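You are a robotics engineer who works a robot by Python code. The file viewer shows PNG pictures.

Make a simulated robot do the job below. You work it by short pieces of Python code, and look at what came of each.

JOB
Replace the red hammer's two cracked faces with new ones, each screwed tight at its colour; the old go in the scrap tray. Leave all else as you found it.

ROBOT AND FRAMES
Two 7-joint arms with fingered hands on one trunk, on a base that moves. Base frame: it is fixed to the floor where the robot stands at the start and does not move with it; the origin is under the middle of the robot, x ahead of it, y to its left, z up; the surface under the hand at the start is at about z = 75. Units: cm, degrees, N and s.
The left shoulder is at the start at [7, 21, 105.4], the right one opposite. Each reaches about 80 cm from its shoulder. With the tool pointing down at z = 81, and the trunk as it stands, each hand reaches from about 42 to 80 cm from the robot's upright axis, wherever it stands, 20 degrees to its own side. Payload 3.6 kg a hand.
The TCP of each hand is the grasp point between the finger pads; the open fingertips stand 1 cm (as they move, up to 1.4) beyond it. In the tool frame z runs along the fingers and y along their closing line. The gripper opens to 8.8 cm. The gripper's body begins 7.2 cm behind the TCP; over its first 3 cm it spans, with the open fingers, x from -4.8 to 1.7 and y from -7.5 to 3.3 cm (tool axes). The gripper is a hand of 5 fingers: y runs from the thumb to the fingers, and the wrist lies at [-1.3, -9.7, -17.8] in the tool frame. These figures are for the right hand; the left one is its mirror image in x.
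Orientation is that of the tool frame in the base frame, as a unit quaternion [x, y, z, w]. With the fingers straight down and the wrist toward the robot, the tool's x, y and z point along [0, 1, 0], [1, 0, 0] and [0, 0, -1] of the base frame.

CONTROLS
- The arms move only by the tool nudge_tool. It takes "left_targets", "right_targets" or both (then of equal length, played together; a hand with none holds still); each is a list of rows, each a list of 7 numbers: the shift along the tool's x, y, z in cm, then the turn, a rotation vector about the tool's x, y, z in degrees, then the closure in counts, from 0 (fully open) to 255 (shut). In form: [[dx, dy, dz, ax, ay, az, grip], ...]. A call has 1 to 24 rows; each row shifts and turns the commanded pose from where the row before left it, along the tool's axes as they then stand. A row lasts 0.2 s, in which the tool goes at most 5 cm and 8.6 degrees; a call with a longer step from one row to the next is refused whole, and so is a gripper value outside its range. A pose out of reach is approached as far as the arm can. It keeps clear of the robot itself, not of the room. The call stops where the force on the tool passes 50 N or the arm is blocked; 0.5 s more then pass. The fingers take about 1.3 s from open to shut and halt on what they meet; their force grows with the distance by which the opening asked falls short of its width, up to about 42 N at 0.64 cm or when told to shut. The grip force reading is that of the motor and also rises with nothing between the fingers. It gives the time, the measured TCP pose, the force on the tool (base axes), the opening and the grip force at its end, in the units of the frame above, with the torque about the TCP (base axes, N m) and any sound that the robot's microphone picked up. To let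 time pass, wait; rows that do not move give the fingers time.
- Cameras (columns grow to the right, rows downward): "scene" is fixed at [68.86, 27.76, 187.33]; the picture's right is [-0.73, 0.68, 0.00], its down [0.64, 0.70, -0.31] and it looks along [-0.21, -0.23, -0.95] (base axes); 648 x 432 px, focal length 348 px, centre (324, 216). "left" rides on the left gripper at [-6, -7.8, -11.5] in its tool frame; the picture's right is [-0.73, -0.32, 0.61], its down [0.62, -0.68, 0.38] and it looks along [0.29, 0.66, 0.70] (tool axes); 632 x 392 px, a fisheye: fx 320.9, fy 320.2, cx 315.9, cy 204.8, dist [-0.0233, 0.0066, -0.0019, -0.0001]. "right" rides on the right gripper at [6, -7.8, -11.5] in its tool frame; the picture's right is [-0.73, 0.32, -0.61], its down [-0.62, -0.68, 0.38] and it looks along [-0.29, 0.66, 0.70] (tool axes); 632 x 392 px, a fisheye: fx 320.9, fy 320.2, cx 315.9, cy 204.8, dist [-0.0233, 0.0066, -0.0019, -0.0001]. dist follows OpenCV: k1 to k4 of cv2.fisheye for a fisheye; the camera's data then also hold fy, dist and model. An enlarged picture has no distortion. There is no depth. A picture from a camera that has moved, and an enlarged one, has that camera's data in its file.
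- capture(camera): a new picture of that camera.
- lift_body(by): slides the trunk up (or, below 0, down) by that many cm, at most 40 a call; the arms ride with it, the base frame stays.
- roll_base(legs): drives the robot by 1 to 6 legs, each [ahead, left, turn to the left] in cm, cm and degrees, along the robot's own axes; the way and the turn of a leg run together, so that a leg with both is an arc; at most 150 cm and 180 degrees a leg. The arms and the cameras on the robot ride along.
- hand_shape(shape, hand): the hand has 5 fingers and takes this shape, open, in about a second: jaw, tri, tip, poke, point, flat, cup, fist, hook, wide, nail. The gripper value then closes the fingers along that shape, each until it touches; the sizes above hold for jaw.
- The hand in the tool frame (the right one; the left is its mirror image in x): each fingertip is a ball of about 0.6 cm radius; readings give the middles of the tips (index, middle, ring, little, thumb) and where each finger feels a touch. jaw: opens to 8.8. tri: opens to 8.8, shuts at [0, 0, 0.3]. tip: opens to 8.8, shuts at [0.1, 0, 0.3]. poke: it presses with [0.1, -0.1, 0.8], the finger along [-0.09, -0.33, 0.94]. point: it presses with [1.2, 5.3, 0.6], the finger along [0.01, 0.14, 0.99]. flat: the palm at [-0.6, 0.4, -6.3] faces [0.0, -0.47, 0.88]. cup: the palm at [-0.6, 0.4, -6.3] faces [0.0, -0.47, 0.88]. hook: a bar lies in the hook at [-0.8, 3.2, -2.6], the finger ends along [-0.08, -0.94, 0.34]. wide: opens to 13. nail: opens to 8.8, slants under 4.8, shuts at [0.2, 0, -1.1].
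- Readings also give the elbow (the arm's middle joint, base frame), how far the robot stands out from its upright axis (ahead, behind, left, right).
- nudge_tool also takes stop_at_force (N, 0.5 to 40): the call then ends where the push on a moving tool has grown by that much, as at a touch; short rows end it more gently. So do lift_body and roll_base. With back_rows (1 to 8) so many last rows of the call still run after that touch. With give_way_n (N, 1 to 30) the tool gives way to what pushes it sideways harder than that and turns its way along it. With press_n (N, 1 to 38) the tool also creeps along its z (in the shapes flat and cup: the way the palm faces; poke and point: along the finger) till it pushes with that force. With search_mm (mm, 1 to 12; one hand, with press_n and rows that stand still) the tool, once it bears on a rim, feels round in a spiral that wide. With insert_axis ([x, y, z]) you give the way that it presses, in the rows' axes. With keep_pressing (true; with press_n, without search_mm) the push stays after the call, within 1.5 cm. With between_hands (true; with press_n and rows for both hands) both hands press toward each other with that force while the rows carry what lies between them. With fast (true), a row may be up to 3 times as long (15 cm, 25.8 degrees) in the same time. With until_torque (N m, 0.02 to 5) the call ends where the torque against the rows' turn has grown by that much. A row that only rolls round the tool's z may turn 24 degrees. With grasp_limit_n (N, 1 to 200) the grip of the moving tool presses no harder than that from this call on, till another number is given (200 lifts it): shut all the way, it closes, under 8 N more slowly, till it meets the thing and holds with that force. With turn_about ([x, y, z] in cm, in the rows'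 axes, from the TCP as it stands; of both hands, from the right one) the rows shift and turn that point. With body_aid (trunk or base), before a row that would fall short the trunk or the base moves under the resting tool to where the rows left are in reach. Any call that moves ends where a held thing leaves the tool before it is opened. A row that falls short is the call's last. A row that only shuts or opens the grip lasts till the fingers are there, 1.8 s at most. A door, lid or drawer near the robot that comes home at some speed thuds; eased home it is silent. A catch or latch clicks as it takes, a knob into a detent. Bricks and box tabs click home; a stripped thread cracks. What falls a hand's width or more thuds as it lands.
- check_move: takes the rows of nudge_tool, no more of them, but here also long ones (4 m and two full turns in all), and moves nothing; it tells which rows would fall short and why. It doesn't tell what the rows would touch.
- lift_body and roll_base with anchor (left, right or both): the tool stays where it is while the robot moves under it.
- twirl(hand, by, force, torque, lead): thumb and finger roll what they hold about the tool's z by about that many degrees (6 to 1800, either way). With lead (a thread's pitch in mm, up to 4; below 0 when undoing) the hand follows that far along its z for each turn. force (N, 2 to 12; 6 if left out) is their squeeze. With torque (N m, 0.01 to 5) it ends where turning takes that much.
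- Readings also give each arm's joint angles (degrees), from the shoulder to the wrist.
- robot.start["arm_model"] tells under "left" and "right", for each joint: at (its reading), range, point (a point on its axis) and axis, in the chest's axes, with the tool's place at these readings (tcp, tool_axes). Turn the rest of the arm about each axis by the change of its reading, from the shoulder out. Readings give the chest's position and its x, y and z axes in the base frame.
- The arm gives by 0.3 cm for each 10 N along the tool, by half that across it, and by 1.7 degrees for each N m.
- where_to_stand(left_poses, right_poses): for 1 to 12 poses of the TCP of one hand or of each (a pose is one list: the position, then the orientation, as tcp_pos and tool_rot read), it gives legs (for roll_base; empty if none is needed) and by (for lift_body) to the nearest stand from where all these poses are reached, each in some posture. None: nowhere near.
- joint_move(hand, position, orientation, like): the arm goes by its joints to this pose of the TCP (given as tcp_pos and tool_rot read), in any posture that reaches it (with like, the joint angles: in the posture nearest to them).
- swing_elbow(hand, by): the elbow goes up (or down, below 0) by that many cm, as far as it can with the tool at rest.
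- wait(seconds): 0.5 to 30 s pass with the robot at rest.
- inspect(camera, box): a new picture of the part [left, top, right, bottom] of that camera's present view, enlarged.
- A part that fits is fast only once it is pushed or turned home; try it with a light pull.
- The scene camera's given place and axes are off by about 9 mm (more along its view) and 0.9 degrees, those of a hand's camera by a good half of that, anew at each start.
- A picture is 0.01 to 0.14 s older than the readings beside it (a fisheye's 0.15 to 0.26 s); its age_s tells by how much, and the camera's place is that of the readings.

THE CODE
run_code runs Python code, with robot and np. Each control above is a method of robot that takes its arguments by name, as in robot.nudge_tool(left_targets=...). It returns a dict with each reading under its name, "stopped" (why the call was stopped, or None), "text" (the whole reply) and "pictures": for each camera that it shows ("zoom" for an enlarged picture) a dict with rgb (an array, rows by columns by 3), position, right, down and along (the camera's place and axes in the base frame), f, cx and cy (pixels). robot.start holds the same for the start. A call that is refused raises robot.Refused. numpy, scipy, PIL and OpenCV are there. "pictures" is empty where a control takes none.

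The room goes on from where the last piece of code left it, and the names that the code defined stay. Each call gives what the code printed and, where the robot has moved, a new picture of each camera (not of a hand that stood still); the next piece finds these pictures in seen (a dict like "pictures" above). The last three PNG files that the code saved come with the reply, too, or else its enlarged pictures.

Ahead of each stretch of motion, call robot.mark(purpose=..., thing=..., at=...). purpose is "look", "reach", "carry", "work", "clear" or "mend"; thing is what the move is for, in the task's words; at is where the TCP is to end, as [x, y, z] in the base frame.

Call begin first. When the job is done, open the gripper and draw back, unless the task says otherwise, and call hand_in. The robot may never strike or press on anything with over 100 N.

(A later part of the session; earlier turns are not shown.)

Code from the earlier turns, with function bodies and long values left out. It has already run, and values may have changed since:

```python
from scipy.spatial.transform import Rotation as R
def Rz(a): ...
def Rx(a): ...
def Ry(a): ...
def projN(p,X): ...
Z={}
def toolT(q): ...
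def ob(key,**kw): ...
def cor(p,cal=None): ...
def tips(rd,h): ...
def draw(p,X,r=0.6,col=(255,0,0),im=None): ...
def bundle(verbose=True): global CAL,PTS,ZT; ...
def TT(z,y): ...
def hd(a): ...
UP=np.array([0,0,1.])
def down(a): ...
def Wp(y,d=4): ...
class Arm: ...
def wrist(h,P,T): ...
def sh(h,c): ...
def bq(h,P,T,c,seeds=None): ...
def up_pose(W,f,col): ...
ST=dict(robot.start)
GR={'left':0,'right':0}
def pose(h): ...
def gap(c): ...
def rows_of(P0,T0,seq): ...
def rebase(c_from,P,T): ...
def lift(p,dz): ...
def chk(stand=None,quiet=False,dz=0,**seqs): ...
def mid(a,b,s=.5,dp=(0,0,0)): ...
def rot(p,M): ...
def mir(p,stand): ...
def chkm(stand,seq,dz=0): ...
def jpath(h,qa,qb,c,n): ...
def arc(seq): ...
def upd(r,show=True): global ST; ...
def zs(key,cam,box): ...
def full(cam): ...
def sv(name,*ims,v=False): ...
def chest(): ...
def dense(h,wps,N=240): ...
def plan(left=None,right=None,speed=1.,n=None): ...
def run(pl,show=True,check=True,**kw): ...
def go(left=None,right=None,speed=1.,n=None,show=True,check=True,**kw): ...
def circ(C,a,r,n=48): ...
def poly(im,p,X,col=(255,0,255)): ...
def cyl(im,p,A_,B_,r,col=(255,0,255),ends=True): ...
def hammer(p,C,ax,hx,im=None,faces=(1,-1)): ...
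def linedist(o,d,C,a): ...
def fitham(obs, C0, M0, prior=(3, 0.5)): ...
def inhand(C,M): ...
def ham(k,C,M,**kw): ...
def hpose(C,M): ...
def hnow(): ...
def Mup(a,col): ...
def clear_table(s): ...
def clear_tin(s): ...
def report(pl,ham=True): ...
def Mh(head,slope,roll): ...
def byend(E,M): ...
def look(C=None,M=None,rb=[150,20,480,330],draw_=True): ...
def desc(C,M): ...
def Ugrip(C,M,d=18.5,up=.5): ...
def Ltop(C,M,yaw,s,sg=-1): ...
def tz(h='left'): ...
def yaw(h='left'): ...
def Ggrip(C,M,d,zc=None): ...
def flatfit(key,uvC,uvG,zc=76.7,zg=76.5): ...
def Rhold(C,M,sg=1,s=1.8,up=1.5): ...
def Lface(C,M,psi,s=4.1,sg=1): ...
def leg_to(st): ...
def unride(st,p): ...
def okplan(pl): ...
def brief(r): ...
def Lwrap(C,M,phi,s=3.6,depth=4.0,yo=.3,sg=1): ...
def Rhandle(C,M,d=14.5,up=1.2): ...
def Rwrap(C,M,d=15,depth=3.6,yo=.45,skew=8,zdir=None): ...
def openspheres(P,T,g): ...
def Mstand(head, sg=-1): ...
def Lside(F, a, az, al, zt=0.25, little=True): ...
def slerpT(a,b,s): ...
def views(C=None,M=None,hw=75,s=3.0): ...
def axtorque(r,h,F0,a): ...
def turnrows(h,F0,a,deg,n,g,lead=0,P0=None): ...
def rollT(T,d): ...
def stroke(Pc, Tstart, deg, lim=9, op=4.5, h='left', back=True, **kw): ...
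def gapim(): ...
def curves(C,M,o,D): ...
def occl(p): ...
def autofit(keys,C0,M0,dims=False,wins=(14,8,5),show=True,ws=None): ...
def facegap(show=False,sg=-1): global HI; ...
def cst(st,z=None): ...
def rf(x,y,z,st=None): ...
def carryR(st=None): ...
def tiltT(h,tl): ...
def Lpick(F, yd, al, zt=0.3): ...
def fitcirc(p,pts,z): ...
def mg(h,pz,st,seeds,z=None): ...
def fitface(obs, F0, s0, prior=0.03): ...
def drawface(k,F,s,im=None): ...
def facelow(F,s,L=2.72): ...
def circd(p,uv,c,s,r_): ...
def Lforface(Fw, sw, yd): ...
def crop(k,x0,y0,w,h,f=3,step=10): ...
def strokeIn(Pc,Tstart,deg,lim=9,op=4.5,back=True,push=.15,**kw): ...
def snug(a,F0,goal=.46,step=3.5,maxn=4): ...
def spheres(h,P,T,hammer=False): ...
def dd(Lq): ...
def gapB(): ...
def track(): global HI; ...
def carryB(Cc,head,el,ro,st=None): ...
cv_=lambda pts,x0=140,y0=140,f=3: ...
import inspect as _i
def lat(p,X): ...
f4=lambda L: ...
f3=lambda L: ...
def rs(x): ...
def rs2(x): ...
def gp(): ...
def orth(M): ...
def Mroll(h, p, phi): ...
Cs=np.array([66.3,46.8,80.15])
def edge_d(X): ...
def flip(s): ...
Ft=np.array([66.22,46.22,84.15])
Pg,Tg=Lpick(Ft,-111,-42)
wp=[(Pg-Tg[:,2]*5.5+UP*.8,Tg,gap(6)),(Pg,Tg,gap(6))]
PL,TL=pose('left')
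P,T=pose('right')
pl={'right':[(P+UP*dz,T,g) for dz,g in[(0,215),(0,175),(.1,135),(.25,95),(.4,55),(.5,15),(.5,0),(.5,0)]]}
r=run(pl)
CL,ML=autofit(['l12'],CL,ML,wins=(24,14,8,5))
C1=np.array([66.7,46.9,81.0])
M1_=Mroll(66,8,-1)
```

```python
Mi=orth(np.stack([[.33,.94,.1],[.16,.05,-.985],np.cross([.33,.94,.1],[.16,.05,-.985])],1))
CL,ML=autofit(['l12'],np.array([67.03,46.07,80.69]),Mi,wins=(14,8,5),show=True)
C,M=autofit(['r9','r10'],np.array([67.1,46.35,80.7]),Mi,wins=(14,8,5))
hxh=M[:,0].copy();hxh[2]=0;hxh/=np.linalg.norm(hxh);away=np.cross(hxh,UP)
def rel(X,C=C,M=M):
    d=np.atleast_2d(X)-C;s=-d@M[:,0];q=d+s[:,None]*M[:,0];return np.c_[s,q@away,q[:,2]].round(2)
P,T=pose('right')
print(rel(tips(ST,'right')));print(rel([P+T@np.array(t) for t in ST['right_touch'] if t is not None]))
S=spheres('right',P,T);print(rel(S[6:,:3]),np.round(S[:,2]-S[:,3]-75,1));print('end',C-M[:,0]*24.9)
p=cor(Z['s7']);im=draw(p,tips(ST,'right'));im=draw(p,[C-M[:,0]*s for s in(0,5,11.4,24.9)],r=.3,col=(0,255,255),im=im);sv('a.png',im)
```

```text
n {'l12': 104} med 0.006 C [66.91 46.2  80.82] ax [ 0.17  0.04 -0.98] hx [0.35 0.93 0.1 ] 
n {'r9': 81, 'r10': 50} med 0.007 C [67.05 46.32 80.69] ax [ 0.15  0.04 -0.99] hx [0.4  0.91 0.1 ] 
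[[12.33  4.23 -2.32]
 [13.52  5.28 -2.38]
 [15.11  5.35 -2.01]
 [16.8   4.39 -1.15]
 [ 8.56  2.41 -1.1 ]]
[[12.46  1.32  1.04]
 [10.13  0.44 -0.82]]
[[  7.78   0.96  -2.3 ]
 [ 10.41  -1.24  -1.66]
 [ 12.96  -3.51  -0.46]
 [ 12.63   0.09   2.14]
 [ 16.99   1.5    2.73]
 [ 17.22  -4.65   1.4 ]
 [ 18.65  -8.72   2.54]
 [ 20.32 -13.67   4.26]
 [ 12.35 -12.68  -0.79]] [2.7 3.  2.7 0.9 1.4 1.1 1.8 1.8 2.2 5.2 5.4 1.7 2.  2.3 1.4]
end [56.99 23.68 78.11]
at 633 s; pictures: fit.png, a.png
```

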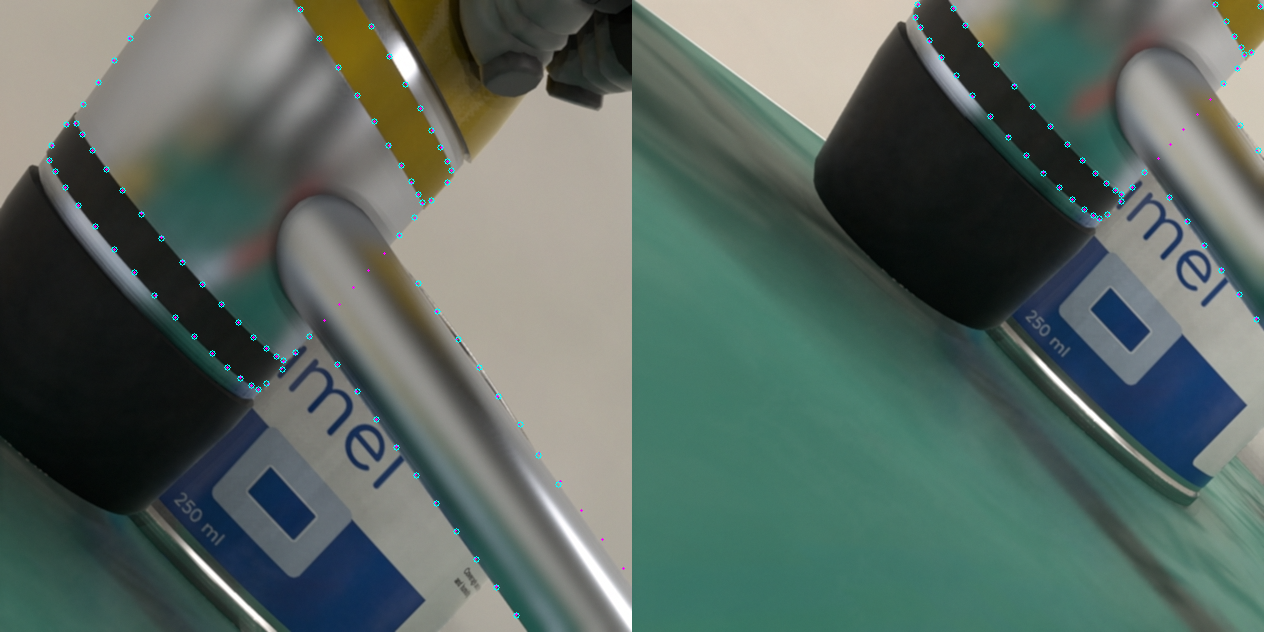

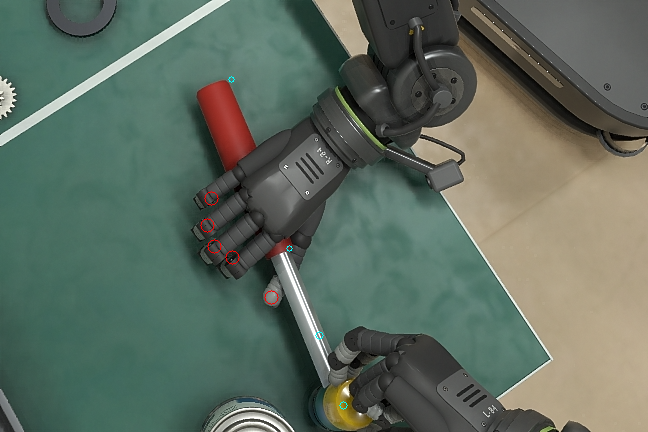

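```python
Rcmd=pl['right'][-1][:2];PR0,TR0=pose('right');PL0,TL0=pose('left')
hxh=hd(69.5);away=hd(-20.5)
piv=PR0+TR0@np.array([.9,2.55,-5.88])
def Rrel(pitch,roll,dz,back=0,along=0):
    Q=(R.from_rotvec(np.radians(pitch)*np.cross(hxh,-UP))*R.from_rotvec(np.radians(roll)*np.cross(away,-UP))).as_matrix()
    return piv+Q@(PR0-piv)+UP*dz-away*back+hxh*along,Q@TR0
for a in[(5,2,-.45),(11,4,-.8)]:
    P,T=Rrel(*a);S=spheres('right',P,T);print(a,(P+np.array(ST['right_fingertips'])@T.T).round(1).tolist(),np.round(S[6:,2]-S[6:,3]-75,1))
print(Rcmd[0],np.degrees(R.from_matrix(TR0@Rcmd[1].T).as_rotvec()))
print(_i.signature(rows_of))
```

```text
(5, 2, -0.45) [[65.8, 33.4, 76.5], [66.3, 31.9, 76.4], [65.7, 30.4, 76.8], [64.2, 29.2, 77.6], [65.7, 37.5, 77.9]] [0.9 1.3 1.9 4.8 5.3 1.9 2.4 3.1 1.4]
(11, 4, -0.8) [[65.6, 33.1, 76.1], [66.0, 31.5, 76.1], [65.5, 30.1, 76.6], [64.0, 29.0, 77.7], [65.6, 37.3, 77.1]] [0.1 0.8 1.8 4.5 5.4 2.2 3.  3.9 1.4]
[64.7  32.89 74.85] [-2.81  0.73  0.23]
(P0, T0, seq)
at 633 s; pictures: none, as the robot has not moved
```

```python
t1=Rrel(5,2,-.45)
rr=rows_of(*Rcmd,[(*mid(Rcmd,t1,k/4)[:2],0) for k in range(1,5)])
dL_=-UP*.25-hxh*.25
rl=rows_of(PL0,TL0,[(PL0+dL_*k/4,TL0,255) for k in range(1,5)])
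r=upd(robot.nudge_tool(left_targets=rl,right_targets=rr));Rcmd=t1;GR['right']=0
print(ST['right_fingertips'],r.get('right_touch'))
zs('l12','left',[240,170,440,370]);zs('l13','left',[250,20,430,200])
CL,ML=autofit(['l12'],CL-UP*.4,ML,wins=(24,14,8,5))
sv('a.png',Z['l13']['rgb'],zs('r11','right',[100,0,420,300]))
```

```text
t 634.7 stopped: None
   left_touch [[-0.67, 1.57, 0.43], [0.71, 1.67, 0.26], None, None, [-0.07, -1.51, 0.28]]
   right_touch [[1.06, 2.58, -5.93], None, None, None, [3.5, 1.97, -4.87]]
   left joints allow a turn about the tool's z of [220.0, -190.0]
   right joints allow a turn about the tool's z of [20.0, -180.0]
   stops so far 1, the hardest at 52 N
  left [66.12 46.06 84.26] F [0.6, -3.2, 2.8] M [0.08, -0.05, -0.02] gap 2.66 gf 14.0 q [75, 19, -91, 54, -50, 41, 58]
  right [64.11 32.46 73.7 ] F [-0.3, 2.8, -4.9] M [-0.55, 0.04, 0.09] gap 4.01 gf 0.1 q [70, 22, -118, 79, -7, -68, 113]
[[0.64, 2.75, -1.35], [-0.92, 3.08, -0.88], [-2.47, 2.7, -1.26], [-3.8, 1.8, -2.65], [4.43, 3.91, -3.48]] [[1.06, 2.58, -5.93], None, None, None, [3.5, 1.97, -4.87]]
n {'l12': 107} med 0.007 C [66.79 46.19 80.4 ] ax [ 0.14  0.08 -0.99] hx [0.34 0.93 0.13]
at 635 s; pictures: scene, right, left, fit.png, a.png
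```

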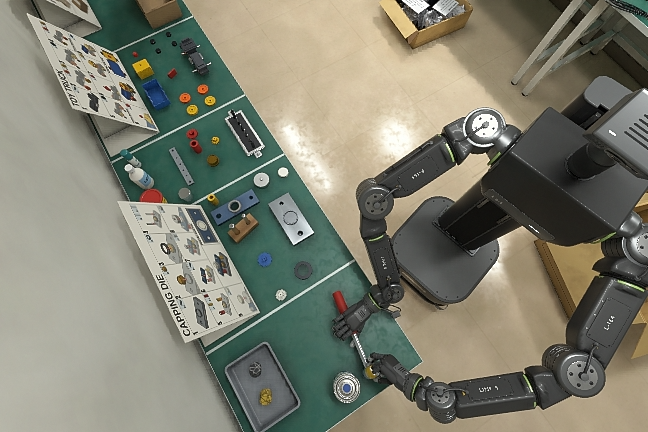

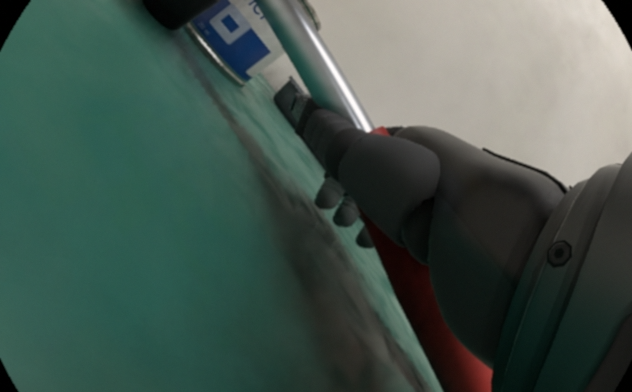

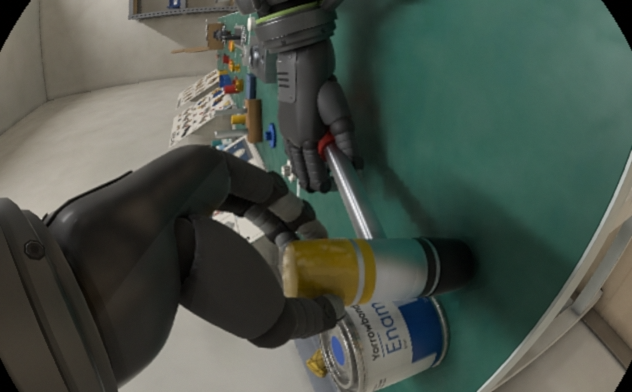

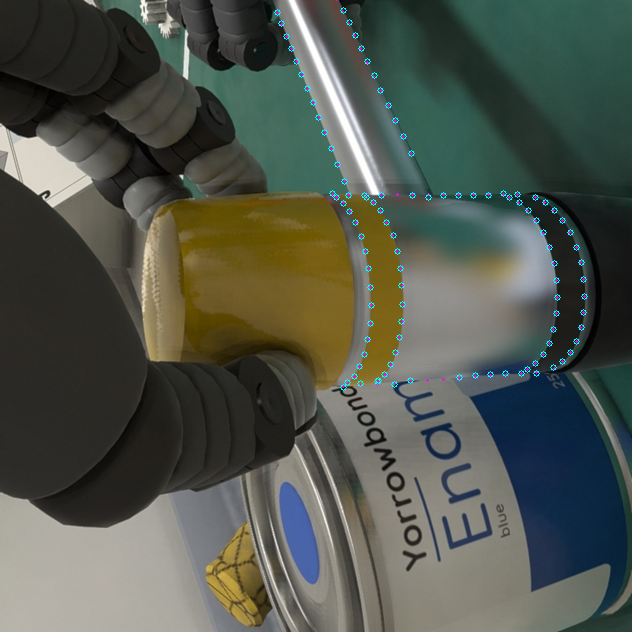

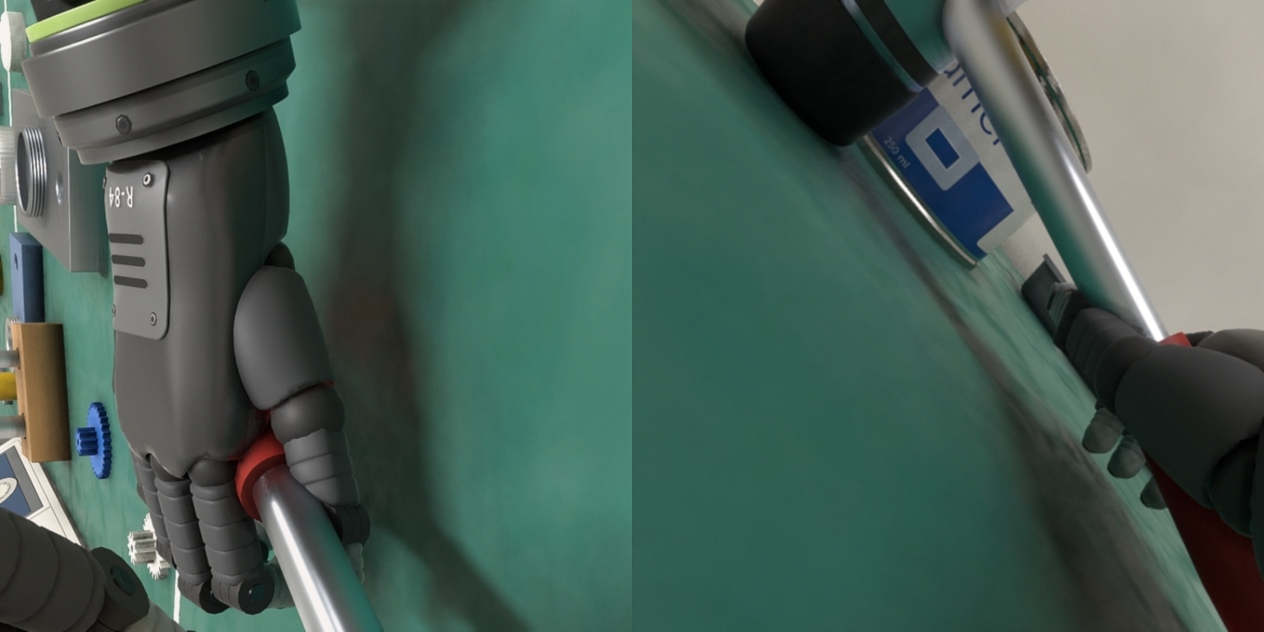

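```python
r=upd(robot.hand_shape(shape='flat',hand='right'))
print(ST['right_fingertips'],r.get('right_touch'),tips(ST,'right'))
zs('l12','left',[240,170,440,370]);zs('l13','left',[250,20,430,200])
CL,ML=autofit(['l12'],CL,ML,wins=(24,14,8,5))
print(rel(tips(ST,'right'),CL,ML))
sv('a.png',Z['l13']['rgb'],zs('r11','right',[100,0,420,300]));sv('b.png',zs('s7','scene',[310,270,420,380]))
```

```text
t 635.6 stopped: None
   left_touch [[-0.67, 1.58, 0.37], [0.77, 1.73, 0.16], None, None, [-0.01, -1.46, 0.29]]
   right_touch [[1.04, 2.38, -6.1], None, None, None, [3.48, 2.11, -5.06]]
   stops so far 1, the hardest at 52 N
  left [66.12 46.07 84.26] F [-1.0, -2.9, 2.2] M [0.07, -0.07, -0.03] gap 2.66 gf 13.9 q [75, 19, -91, 54, -50, 41, 58]
  right [64.08 32.46 73.66] F [-0.9, 3.9, -4.3] M [-0.54, 0.08, 0.09] gap 8.06 gf 0.0 q [70, 22, -118, 79, -7, -68, 113]
[[0.87, 7.79, -1.76], [-0.93, 8.7, -1.26], [-2.72, 7.75, -1.61], [-4.49, 5.92, -2.53], [4.8, 3.66, -3.51]] [[1.04, 2.38, -6.1], None, None, None, [3.48, 2.11, -5.06]] [[69.7  34.16 79.15]
 [70.69 32.37 79.53]
 [69.65 30.6  79.62]
 [67.57 28.87 79.7 ]
 [65.38 38.01 77.69]]
n {'l12': 107} med 0.007 C [66.78 46.2  80.41] ax [ 0.14  0.08 -0.99] hx [0.34 0.93 0.13] 
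[[10.43  6.81  0.06]
 [11.72  8.35  0.62]
 [13.71  7.97  0.96]
 [16.01  6.59  1.33]
 [ 8.47  1.45 -1.64]]
at 636 s; pictures: scene, right, fit.png, a.png, b.png
```

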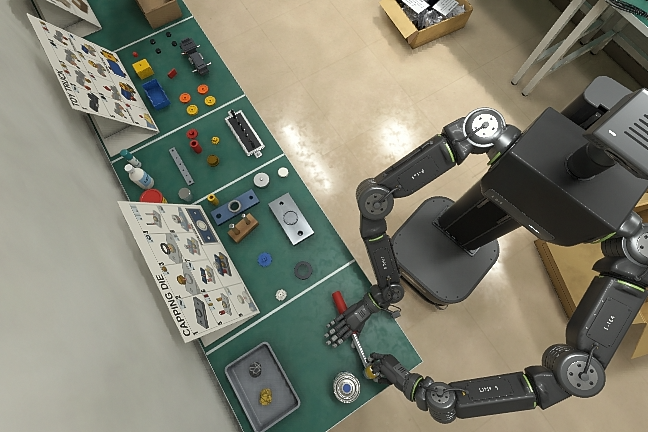

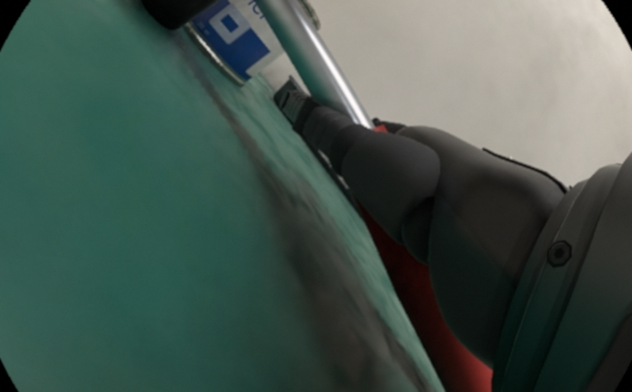

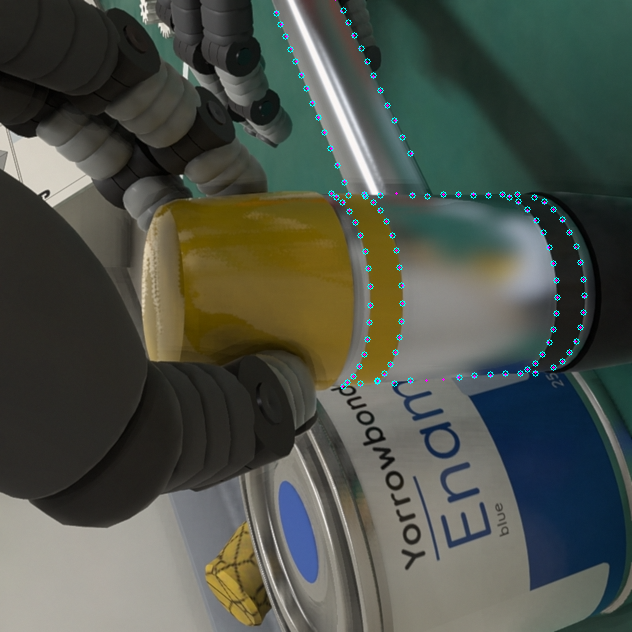

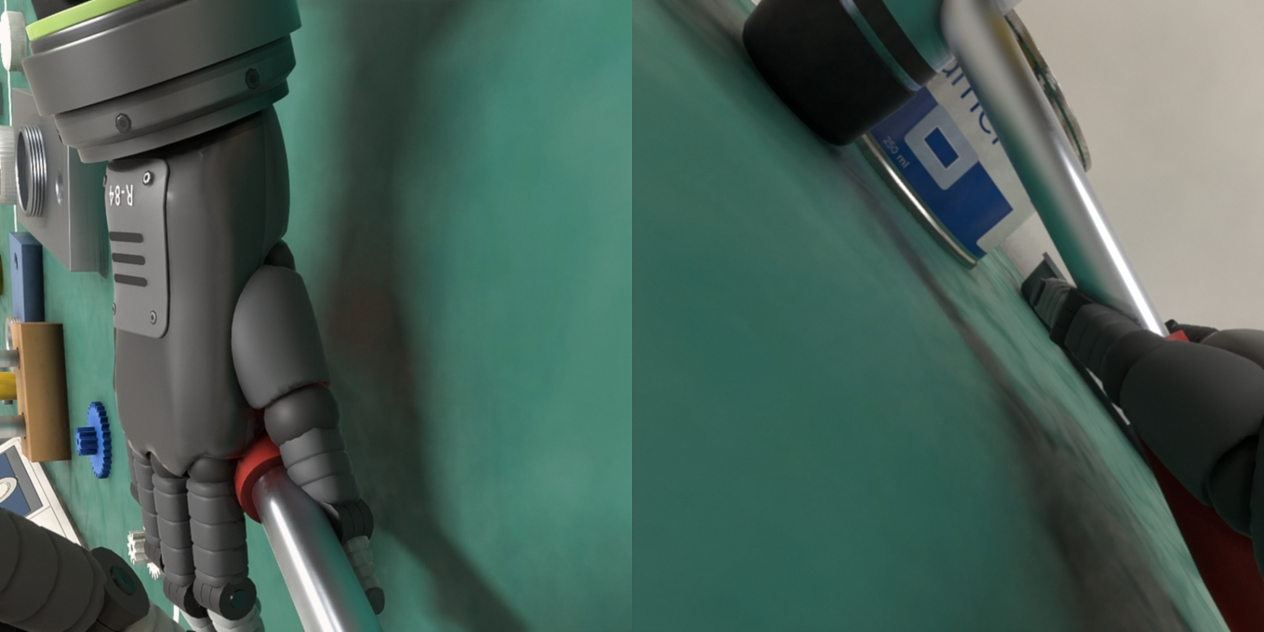

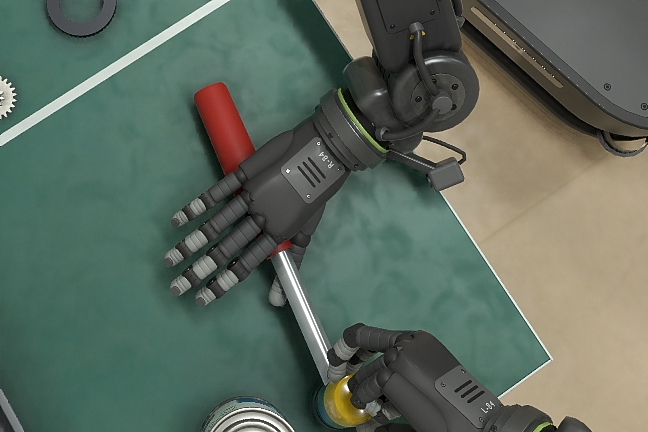

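```python
t2=Rrel(16,1,-.72)
S=spheres('right',*t2);print(np.round(S[7:,2]-S[7:,3]-75,1),(t2[0]+np.array(ST['right_fingertips'])@t2[1].T).round(1).tolist())
rr=rows_of(*Rcmd,[(*mid(Rcmd,t2,k/4)[:2],0) for k in range(1,5)])
PL0,TL0=pose('left');dL_=-hxh*.3-UP*.05
rl=rows_of(PL0,TL0,[(PL0+dL_*k/4,TL0,255) for k in range(1,5)])
print(robot.check_move(right_targets=rr)['text'][:200])
r=upd(robot.nudge_tool(left_targets=rl,right_targets=rr));Rcmd=t2
print(ST['right_fingertips'],r.get('right_touch'))
zs('l12','left',[240,170,440,370]);zs('l13','left',[250,20,430,200])
CL,ML=autofit(['l12'],CL,ML,wins=(24,14,8,5));print(rel(tips(ST,'right'),CL,ML),'end',CL-ML[:,0]*24.9)
sv('a.png',Z['l13']['rgb'],zs('r11','right',[100,0,420,300]))
```

```text
[0.6 1.6 4.5 5.9 2.3 3.  3.8 0.7] [[69.8, 33.9, 78.9], [70.8, 32.2, 79.5], [69.8, 30.5, 80.0], [67.7, 28.8, 80.4], [65.4, 37.5, 77.0]]
every row is in reach
right fingertips at the last pose, as now bent (base frame): [[69.7, 34.0, 78.8], [70.7, 32.3, 79.4], [69.7, 30.6, 79.9], [67.6, 28.9, 80.4], [65.3, 37.5, 76.9]]
t 637.0 stopped: None
   left_touch [[-0.61, 1.55, 0.42], [0.73, 1.75, 0.31], None, None, [-0.07, -1.55, 0.35]]
   right_touch [[1.17, 2.91, -5.76], None, None, None, [3.1, 2.61, -4.96]]
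   left joints allow a turn about the tool's z of [220.0, -190.0]
   right joints allow a turn about the tool's z of [30.0, -70.0]
   stops so far 1, the hardest at 52 N
  left [65.85 45.75 84.39] F [0.2, -3.2, 3.3] M [0.16, -0.1, 0.04] gap 2.56 gf 13.6 q [75, 19, -92, 55, -50, 40, 59]
  right [63.91 31.57 73.99] F [-1.1, 5.4, -3.2] M [-0.62, 0.12, 0.15] gap 0.0 gf 0.1 q [73, 20, -122, 80, 0, -71, 103]
[[0.86, 8.2, -2.28], [-0.89, 8.89, -1.65], [-2.72, 8.28, -2.02], [-4.61, 6.34, -3.01], [3.96, 4.33, -3.6]] [[1.17, 2.91, -5.76], None, None, None, [3.1, 2.61, -4.96]]
n {'l12': 109} med 0.007 C [66.73 46.04 80.52] ax [ 0.16  0.11 -0.98] hx [0.29 0.94 0.15] 
[[10.12  6.42  0.37]
 [11.4   7.79  1.01]
 [13.12  7.61  1.94]
 [15.37  6.07  2.85]
 [ 9.1   1.81 -1.65]] end [59.41 22.54 76.77]
at 637 s; pictures: scene, right, left, fit.png, a.png
```

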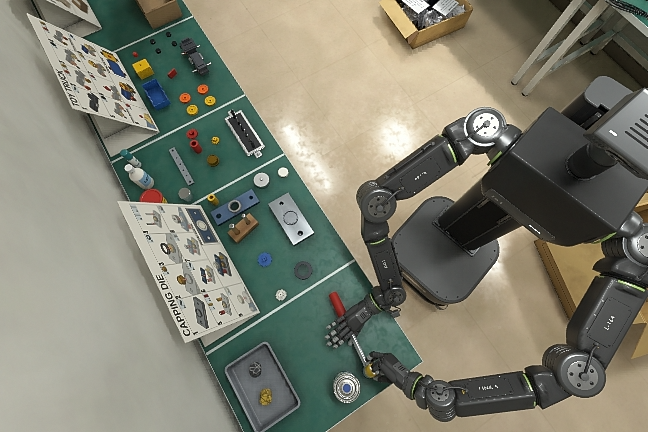

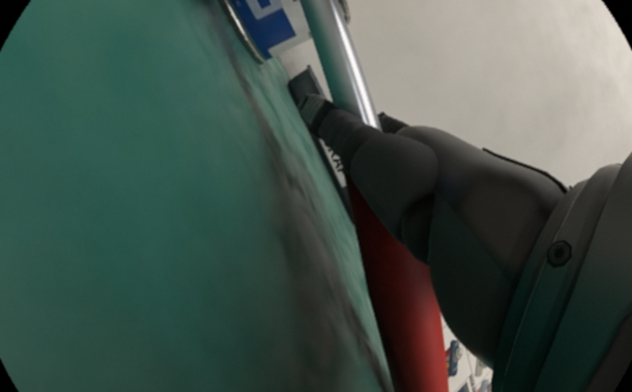

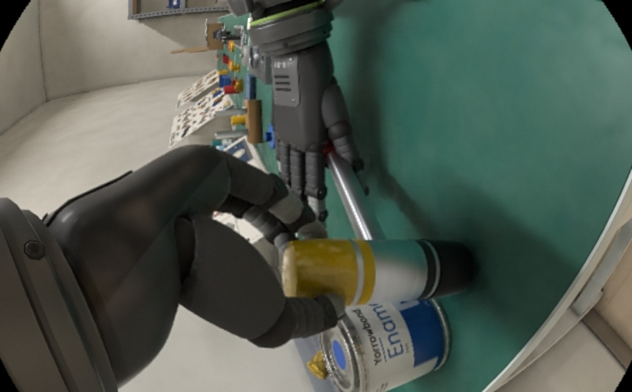

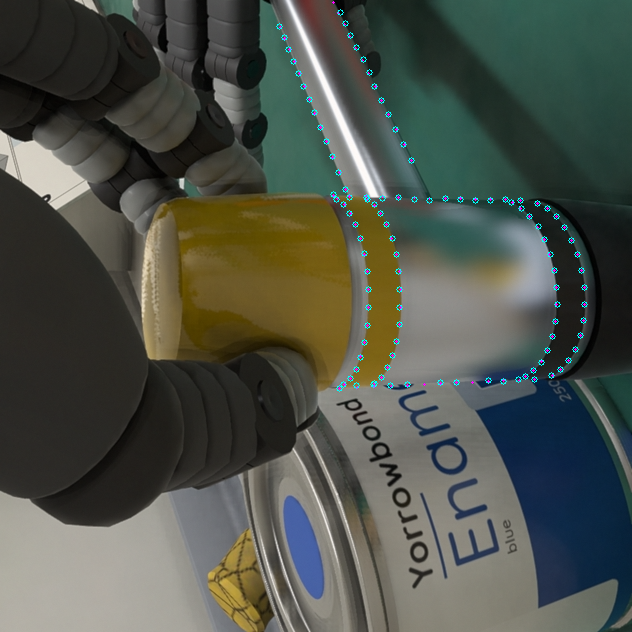

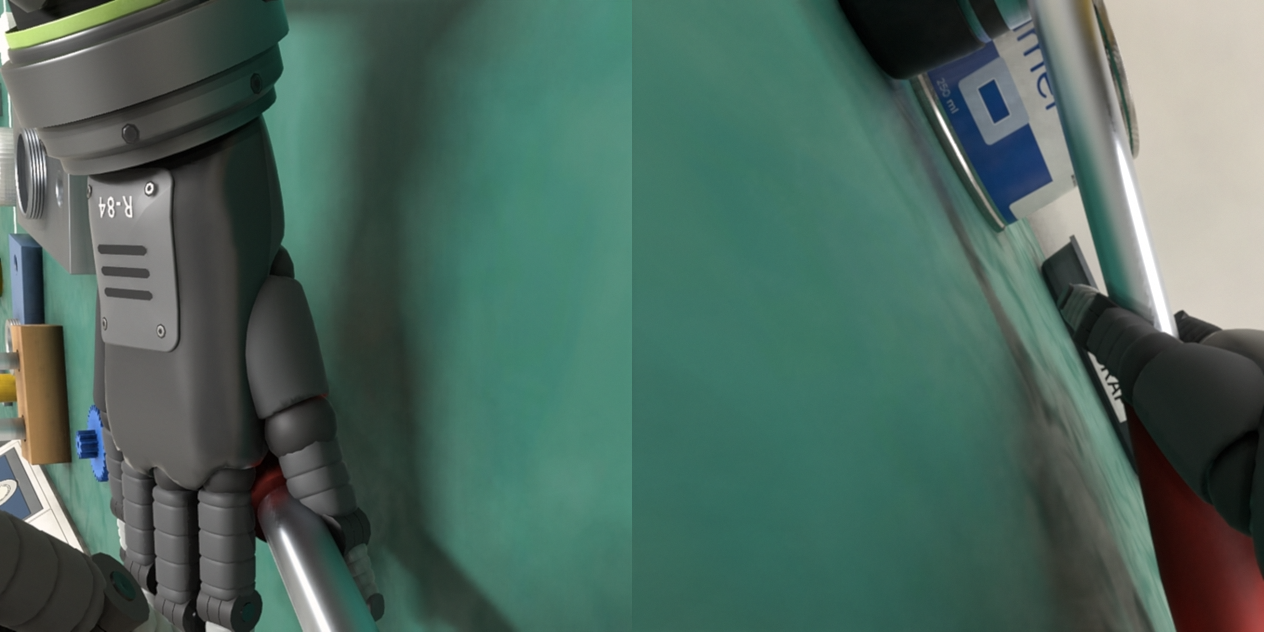

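```python
hxh=hd(72);away=hd(-18)
piv2=Rcmd[0]+Rcmd[1]@np.array([1.17,2.91,-5.76]);Rc0=Rcmd
def Rout(back,yaw,dz,along=0):
    Q=Rz(yaw);return piv2+Q@(Rc0[0]-piv2)-away*back+UP*dz+hxh*along,Q@Rc0[1]
seq=[(*Rout(.5*k,3*k,.09*k,min(.1*k,.3)),0) for k in range(1,7)]+[(*Rout(3.7,20,.85,.3),0),(*Rout(4.5,21,1.5,.3),0)]
ft=np.array(ST['right_fingertips'])
for P,T,g in seq:
    print(rel(P+ft@T.T,CL,ML)[[0,4]].tolist(),rel(spheres('right',P,T)[[8,11,12],:3],CL,ML).tolist())
rr=rows_of(*Rcmd,seq);print(robot.check_move(right_targets=rr)['text'][:100])
r=upd(robot.nudge_tool(right_targets=rr,stop_at_force=12))
if not r['stopped']:Rcmd=seq[-1][:2]
print(ST['right_fingertips'],r.get('right_touch'))
zs('l12','left',[240,170,440,370]);zs('l13','left',[250,20,430,200])
CL,ML=autofit(['l12'],CL,ML,wins=(24,14,8,5));print(rel(tips(ST,'right'),CL,ML),'end',CL-ML[:,0]*24.9)
sv('a.png',Z['l13']['rgb'],zs('s7','scene',[310,270,420,380]))
```

```text
[[10.04, 5.96, 0.6], [9.16, 1.31, -1.35]] [[12.73, -5.27, -0.18], [16.08, -6.65, 2.91], [16.8, -10.79, 4.39]]
[[9.61, 5.37, 0.62], [8.97, 0.66, -1.29]] [[12.88, -5.71, -0.07], [16.3, -6.89, 3.03], [17.23, -10.98, 4.55]]
[[9.18, 4.75, 0.65], [8.79, 0.0, -1.23]] [[13.02, -6.15, 0.04], [16.49, -7.13, 3.15], [17.64, -11.15, 4.7]]
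[[8.86, 4.12, 0.69], [8.71, -0.66, -1.15]] [[13.26, -6.57, 0.17], [16.78, -7.34, 3.28], [18.13, -11.29, 4.86]]
[[8.55, 3.48, 0.73], [8.65, -1.32, -1.07]] [[13.49, -6.98, 0.29], [17.05, -7.54, 3.41], [18.6, -11.4, 5.02]]
[[8.24, 2.82, 0.78], [8.59, -1.99, -0.99]] [[13.72, -7.37, 0.42], [17.3, -7.73, 3.54], [19.05, -11.49, 5.18]]
[[8.0, 2.0, 1.05], [8.51, -2.8, -0.69]] [[13.83, -8.0, 0.74], [17.42, -8.21, 3.87], [19.29, -11.9, 5.53]]
[[7.8, 1.14, 1.67], [8.4, -3.65, -0.06]] [[13.8, -8.75, 1.39], [17.39, -8.9, 4.52], [19.33, -12.55, 6.18]]
every row is in reach
right fingertips at the last pose, as now bent (base frame): [[65.4, 38.2, 80.
t 640.4 stopped: None
   left_touch [[-0.68, 1.55, 0.38], [0.71, 1.73, 0.34], None, None, [-0.13, -1.53, 0.28]]
   right joints allow a turn about the tool's z of [40.0, -260.0]
   stops so far 1, the hardest at 52 N
  left [65.98 45.76 84.32] F [-1.6, -2.7, 4.2] M [0.14, -0.06, -0.03] gap 2.5 gf 14.0 q [75, 19, -92, 55, -50, 40, 59]
  right [60.7  33.45 75.46] F [-0.3, -0.6, -0.5] M [-0.04, 0.0, 0.0] gap 8.07 gf 0.1 q [75, 30, -123, 93, -15, -58, 101]
[[0.95, 8.0, -2.1], [-0.89, 8.89, -1.65], [-2.72, 8.28, -2.02], [-4.62, 6.47, -3.12], [3.39, 4.72, -3.96]] None
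n {'l12': 109} med 0.007 C [66.42 46.09 80.47] ax [ 0.09  0.13 -0.99] hx [0.35 0.92 0.15] 
[[ 7.72  1.7   1.31]
 [ 8.24  3.57  2.07]
 [ 9.89  4.15  2.95]
 [12.48  3.71  4.03]
 [ 8.6  -2.63  0.57]] end [57.6  23.11 76.73]
at 640 s; pictures: scene, right, fit.png, a.png
```

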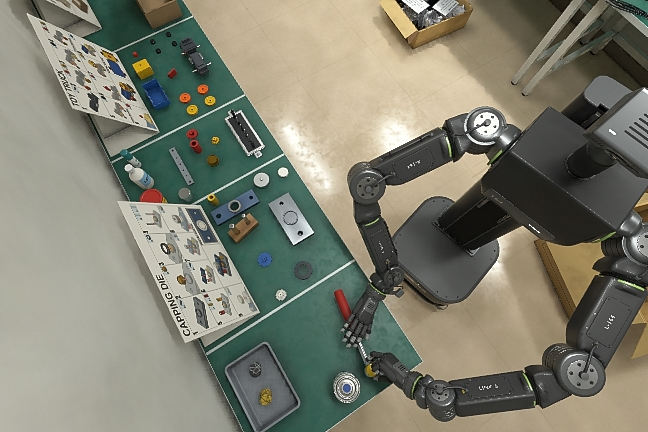

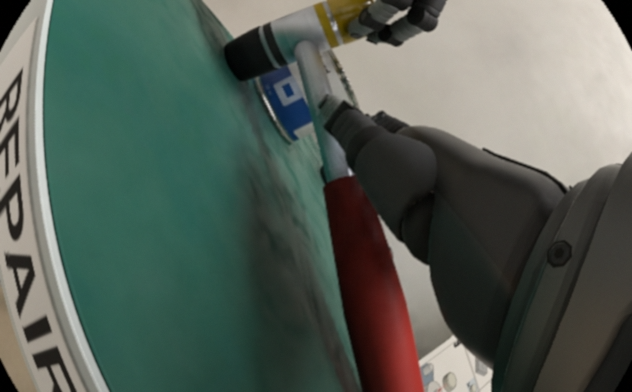

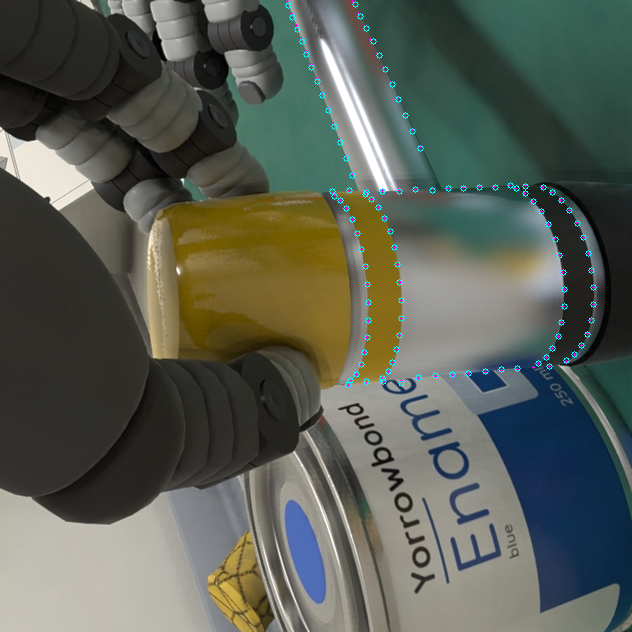

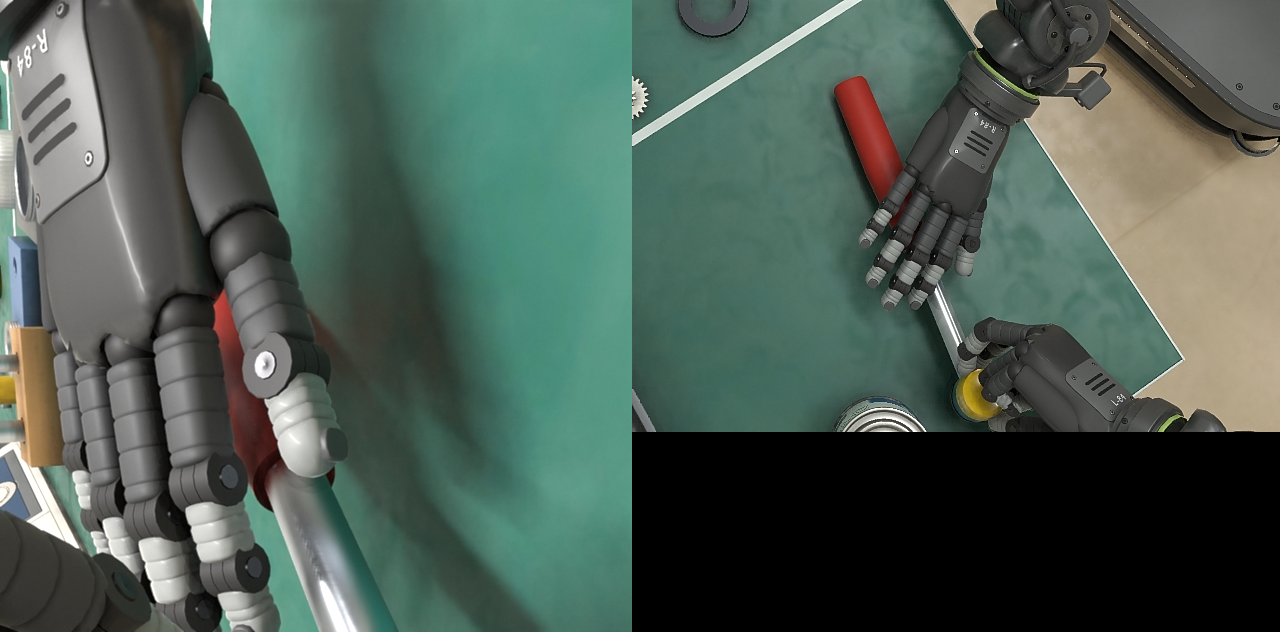

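```python
PL0,TL0=pose('left');G0=CL-ML[:,1]*3.85;Gt=TL0.T@(G0-PL0);print(G0,Gt)
E=CL-ML[:,0]*24.9;hA=np.degrees(np.arctan2(ML[1,0],ML[0,0]))
near0=hd(hA+90);phi0=np.degrees(np.arcsin(-ML[:,1]@near0));print(hA,phi0,E)
def model(phi):
    f=np.radians(phi);p=np.radians(8.6)
    for _ in range(8):
        ct=np.cos(f)*np.cos(p);s_=np.sqrt(1-ct**2)
        hC=max(5.2*ct+1.4*s_,2.45*ct+1.75*s_);p=np.arcsin((75+hC-(E[2]-.15))/24.9)
    uu=lambda f:5.15*np.sin(f)+1.45*(1-np.cos(f))
    uG=uu(f)+3.85*np.sin(f);uG0=uu(np.radians(phi0))
    uG=uG-uG0;uGm=8.0;uG=uG if uG<6.5 else 6.5+(uGm-6.5)*np.tanh((uG-6.5)/(uGm-6.5))
    u=uG-3.85*np.sin(f);h=hA+np.degrees(np.arcsin(u/24.9))
    Mm=Mroll(h,np.degrees(p),phi);return E-UP*.15+Mm[:,0]*24.9,Mm,h
Gm0=model(phi0)[0]-model(phi0)[1][:,1]*3.85;print('model start',Gm0,G0)
def Lroll(phi):
    Cc,Mm,h=model(phi);G=Cc-Mm[:,1]*3.85;w=(phi-phi0)/(90-phi0)
    G=G+(G0-Gm0)*(1-w)+np.array([-.03,-.08,.13])*min(1,w*6)
    Tn=Rz(h-hA)@R.from_rotvec(np.radians(4*w)*TL0[:,1]).as_matrix()@TL0
    return G-Tn@Gt,Tn
for phi in(phi0,20,40,55,70,80,90):
    Cc,Mm,h=model(phi);P,T=Lroll(phi);S=spheres('left',P,T);print(round(phi),Cc.round(1),round(h,1),'black end',(Cc+Mm[:,1]*5.2).round(1),'TCP',P.round(1),T[:,2].round(2),(S[:,2]-S[:,3]-75).min().round(1))
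PR,TR=pose('right')
Tre=slerpT(TR,hpose(Cs,Mroll(100,5,-20))[1],.8)
wpR=[(PR+UP*3.5-away*2,TR,0),(PR+np.array([-8,-8,10]),slerpT(TR,Tre,.6),0),(np.array([48,17,88.]),Tre,0)]
print(chk(right=wpR,left=[(*Lroll(p_),255) for p_ in(30,60,90)]))
```

```text
[66.09 45.6  84.28] [0.09 0.11 0.14]
68.98914110596937 2.019714374069832 [57.6  23.11 76.73]
model start [66.08 45.59 84.16] [66.09 45.6  84.28]
2 [66.4 46.1 80.4] 69.0 black end [66.9 46.8 75.2] TCP [66.  45.8 84.3] [ 0.63 -0.23 -0.74] 8.4
20 [64.9 46.6 80.3] 72.8 black end [66.8 46.8 75.5] TCP [63.3 46.6 84.2] [ 0.65 -0.2  -0.73] 8.2
40 [63.2 47.2 79.9] 77.0 black end [66.5 46.9 75.9] TCP [60.5 47.4 83. ] [ 0.67 -0.15 -0.72] 7.1
55 [62.3 47.4 79.1] 79.2 black end [66.5 46.9 76.1] TCP [58.9 47.9 81.5] [ 0.69 -0.13 -0.71] 5.6
70 [62.4 47.5 78.1] 78.9 black end [67.2 46.7 76.3] TCP [58.6 48.2 79.6] [ 0.7  -0.13 -0.71] 3.7
80 [62.5 47.5 77.3] 78.6 black end [67.5 46.5 76.4] TCP [58.6 48.3 78.1] [ 0.7  -0.14 -0.7 ] 2.2
90 [62.5 47.5 76.8] 78.5 black end [67.6 46.5 76.8] TCP [58.6 48.3 76.9] [ 0.71 -0.14 -0.69] 1.0
every row is in reach
every row is in reach
at 640 s; pictures: scene
```

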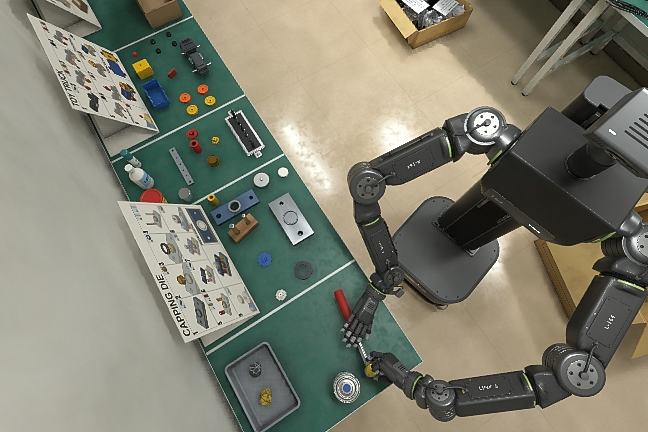

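```python
def Lroll(phi):
    Cc,Mm,h=model(phi);G=Cc-Mm[:,1]*3.85;w=(phi-phi0)/(90-phi0)
    G=G+(G0-Gm0)*(1-w)+np.array([-.03,-.08,0])*min(1,w*6)+UP*.13*w
    Tn=Rz(h-hA)@R.from_rotvec(np.radians(4*w)*TL0[:,1]).as_matrix()@TL0
    return G-Tn@Gt,Tn
plR=plan(right=wpR,n=14)['right']
phis=[phi0]*4+list(phi0+(55-phi0)*np.array([.04,.13,.25,.38,.51,.64,.76,.87,.95,1]))
plL=[(*Lroll(p_),255) for p_ in phis];plL[:4]=[(PL0,TL0,255)]*4
pl={'left':plL,'right':plR};report(pl,ham=False)
robot.mark(purpose='carry',thing='red hammer',at=[float(x) for x in Lroll(90)[0]])
r=run(pl,grasp_limit_n=10)
print(ST['left_fingertips'])
zs('l12','left',[240,170,440,370]);sv('a.png',Z['l12']['rgb'],zs('s7','scene',[310,290,420,400]))
```

```text
rows 14
table [2.1 3.9 5.6 7.2 8.4 8.4 8.3 8.1 7.8 7.3 6.8 6.3 5.8 5.5]
tin   [ 4.   4.   4.   4.   4.3  5.   6.   7.1  8.1  9.1 10.  10.7 11.1 11.3]
hands [ 6.4  6.3  6.2  6.7  7.7  8.9 10.3 12.  13.9 15.9 18.  20.1 22.4 23.5]
t 644.1 stopped: None
   left_touch [[-0.48, 1.41, 0.32], [0.72, 1.42, 0.19], None, None, [-0.1, -1.8, 0.22]]
   left joints allow a turn about the tool's z of [210.0, -170.0]
   right joints allow a turn about the tool's z of [100.0, 0.0]
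   stops so far 1, the hardest at 52 N
  left [58.99 47.88 81.42] F [-2.1, 0.3, 1.2] M [0.03, -0.05, -0.07] gap 2.77 gf 10.0 q [83, 32, -113, 86, -62, 9, 86]
  right [48.04 16.95 87.96] F [0.9, -0.4, -0.1] M [0.01, 0.02, -0.02] gap 8.07 gf 0.0 q [100, 87, -128, 129, 7, -22, 72]
[[-0.61, 1.76, 0.35], [0.81, 1.79, 0.22], [2.17, -0.43, -5.48], [3.12, -0.39, -5.98], [-0.1, -2.08, 0.2]]
at 644 s; pictures: scene, right, left, a.png
```

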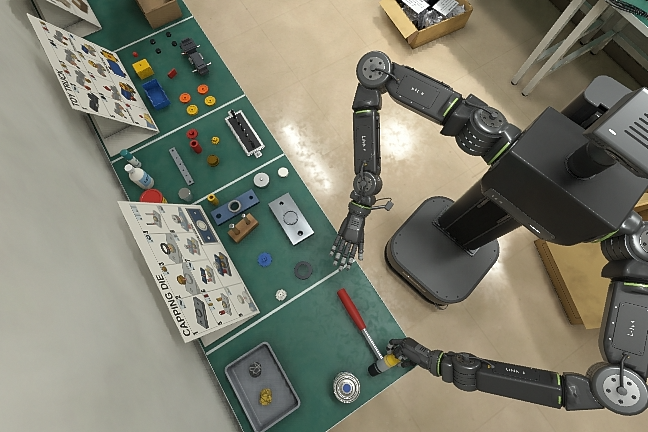

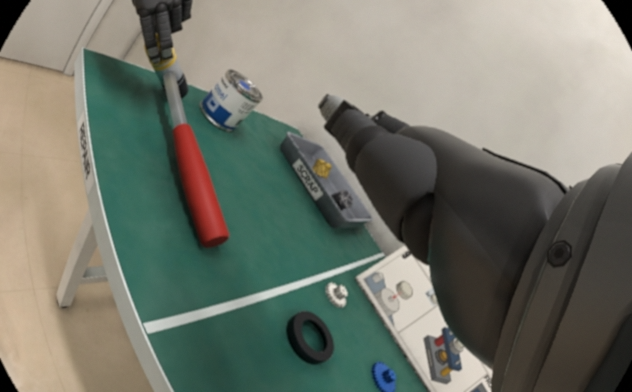

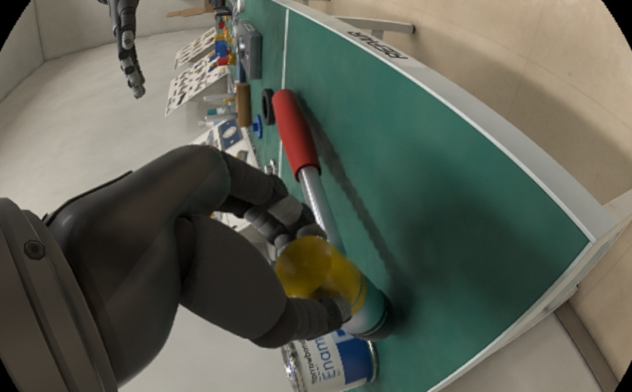

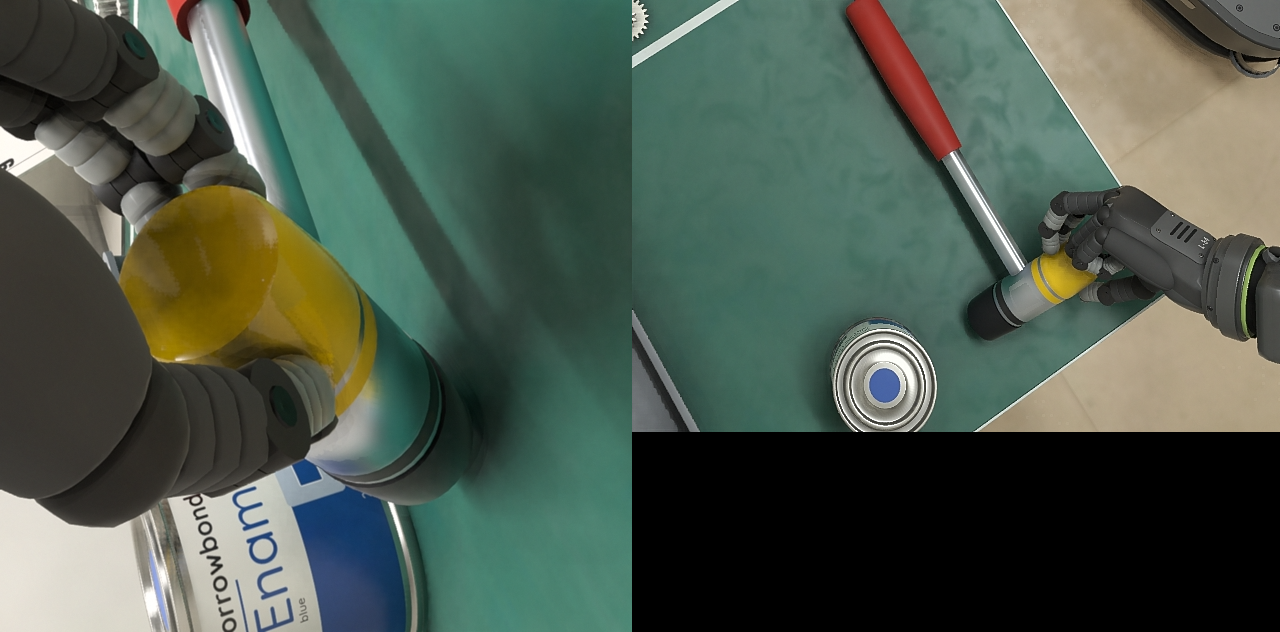

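```python
phis=55+(88-55)*np.array([.07,.2,.36,.52,.67,.8,.9,.96,1])
Lc_=Lroll(55)
rl=rows_of(*Lc_,[(*Lroll(p_),255) for p_ in phis])
r=upd(robot.nudge_tool(left_targets=rl,stop_at_force=9))
print(tips(ST,'left'))
zs('l12','left',[240,170,440,370]);zs('r11','right',[110,10,230,130]);sv('a.png',Z['l12']['rgb'],Z['r11']['rgb']);sv('b.png',zs('s7','scene',[310,290,420,400]))
```

```text
t 646.9 stopped: None
   left_touch [[-0.61, 1.3, 0.3], [0.66, 1.49, 0.4], None, None, [-0.09, -1.8, 0.29]]
   left joints allow a turn about the tool's z of [200.0, -180.0]
   stops so far 1, the hardest at 52 N
  left [58.55 48.24 76.94] F [-0.8, 1.6, 0.6] M [-0.09, -0.04, -0.05] gap 2.55 gf 10.0 q [71, 33, -104, 82, -62, 11, 74]
  right [48.06 16.94 87.95] F [-0.2, -0.1, 0.4] M [-0.01, 0.01, -0.01] gap 8.07 gf 0.1 q [100, 87, -128, 129, 7, -22, 72]
[[58.   46.63 76.2 ]
 [58.94 46.3  77.29]
 [56.26 49.14 82.31]
 [56.54 49.05 83.34]
 [59.25 50.3  76.74]]
at 647 s; pictures: scene, left, a.png, b.png
```

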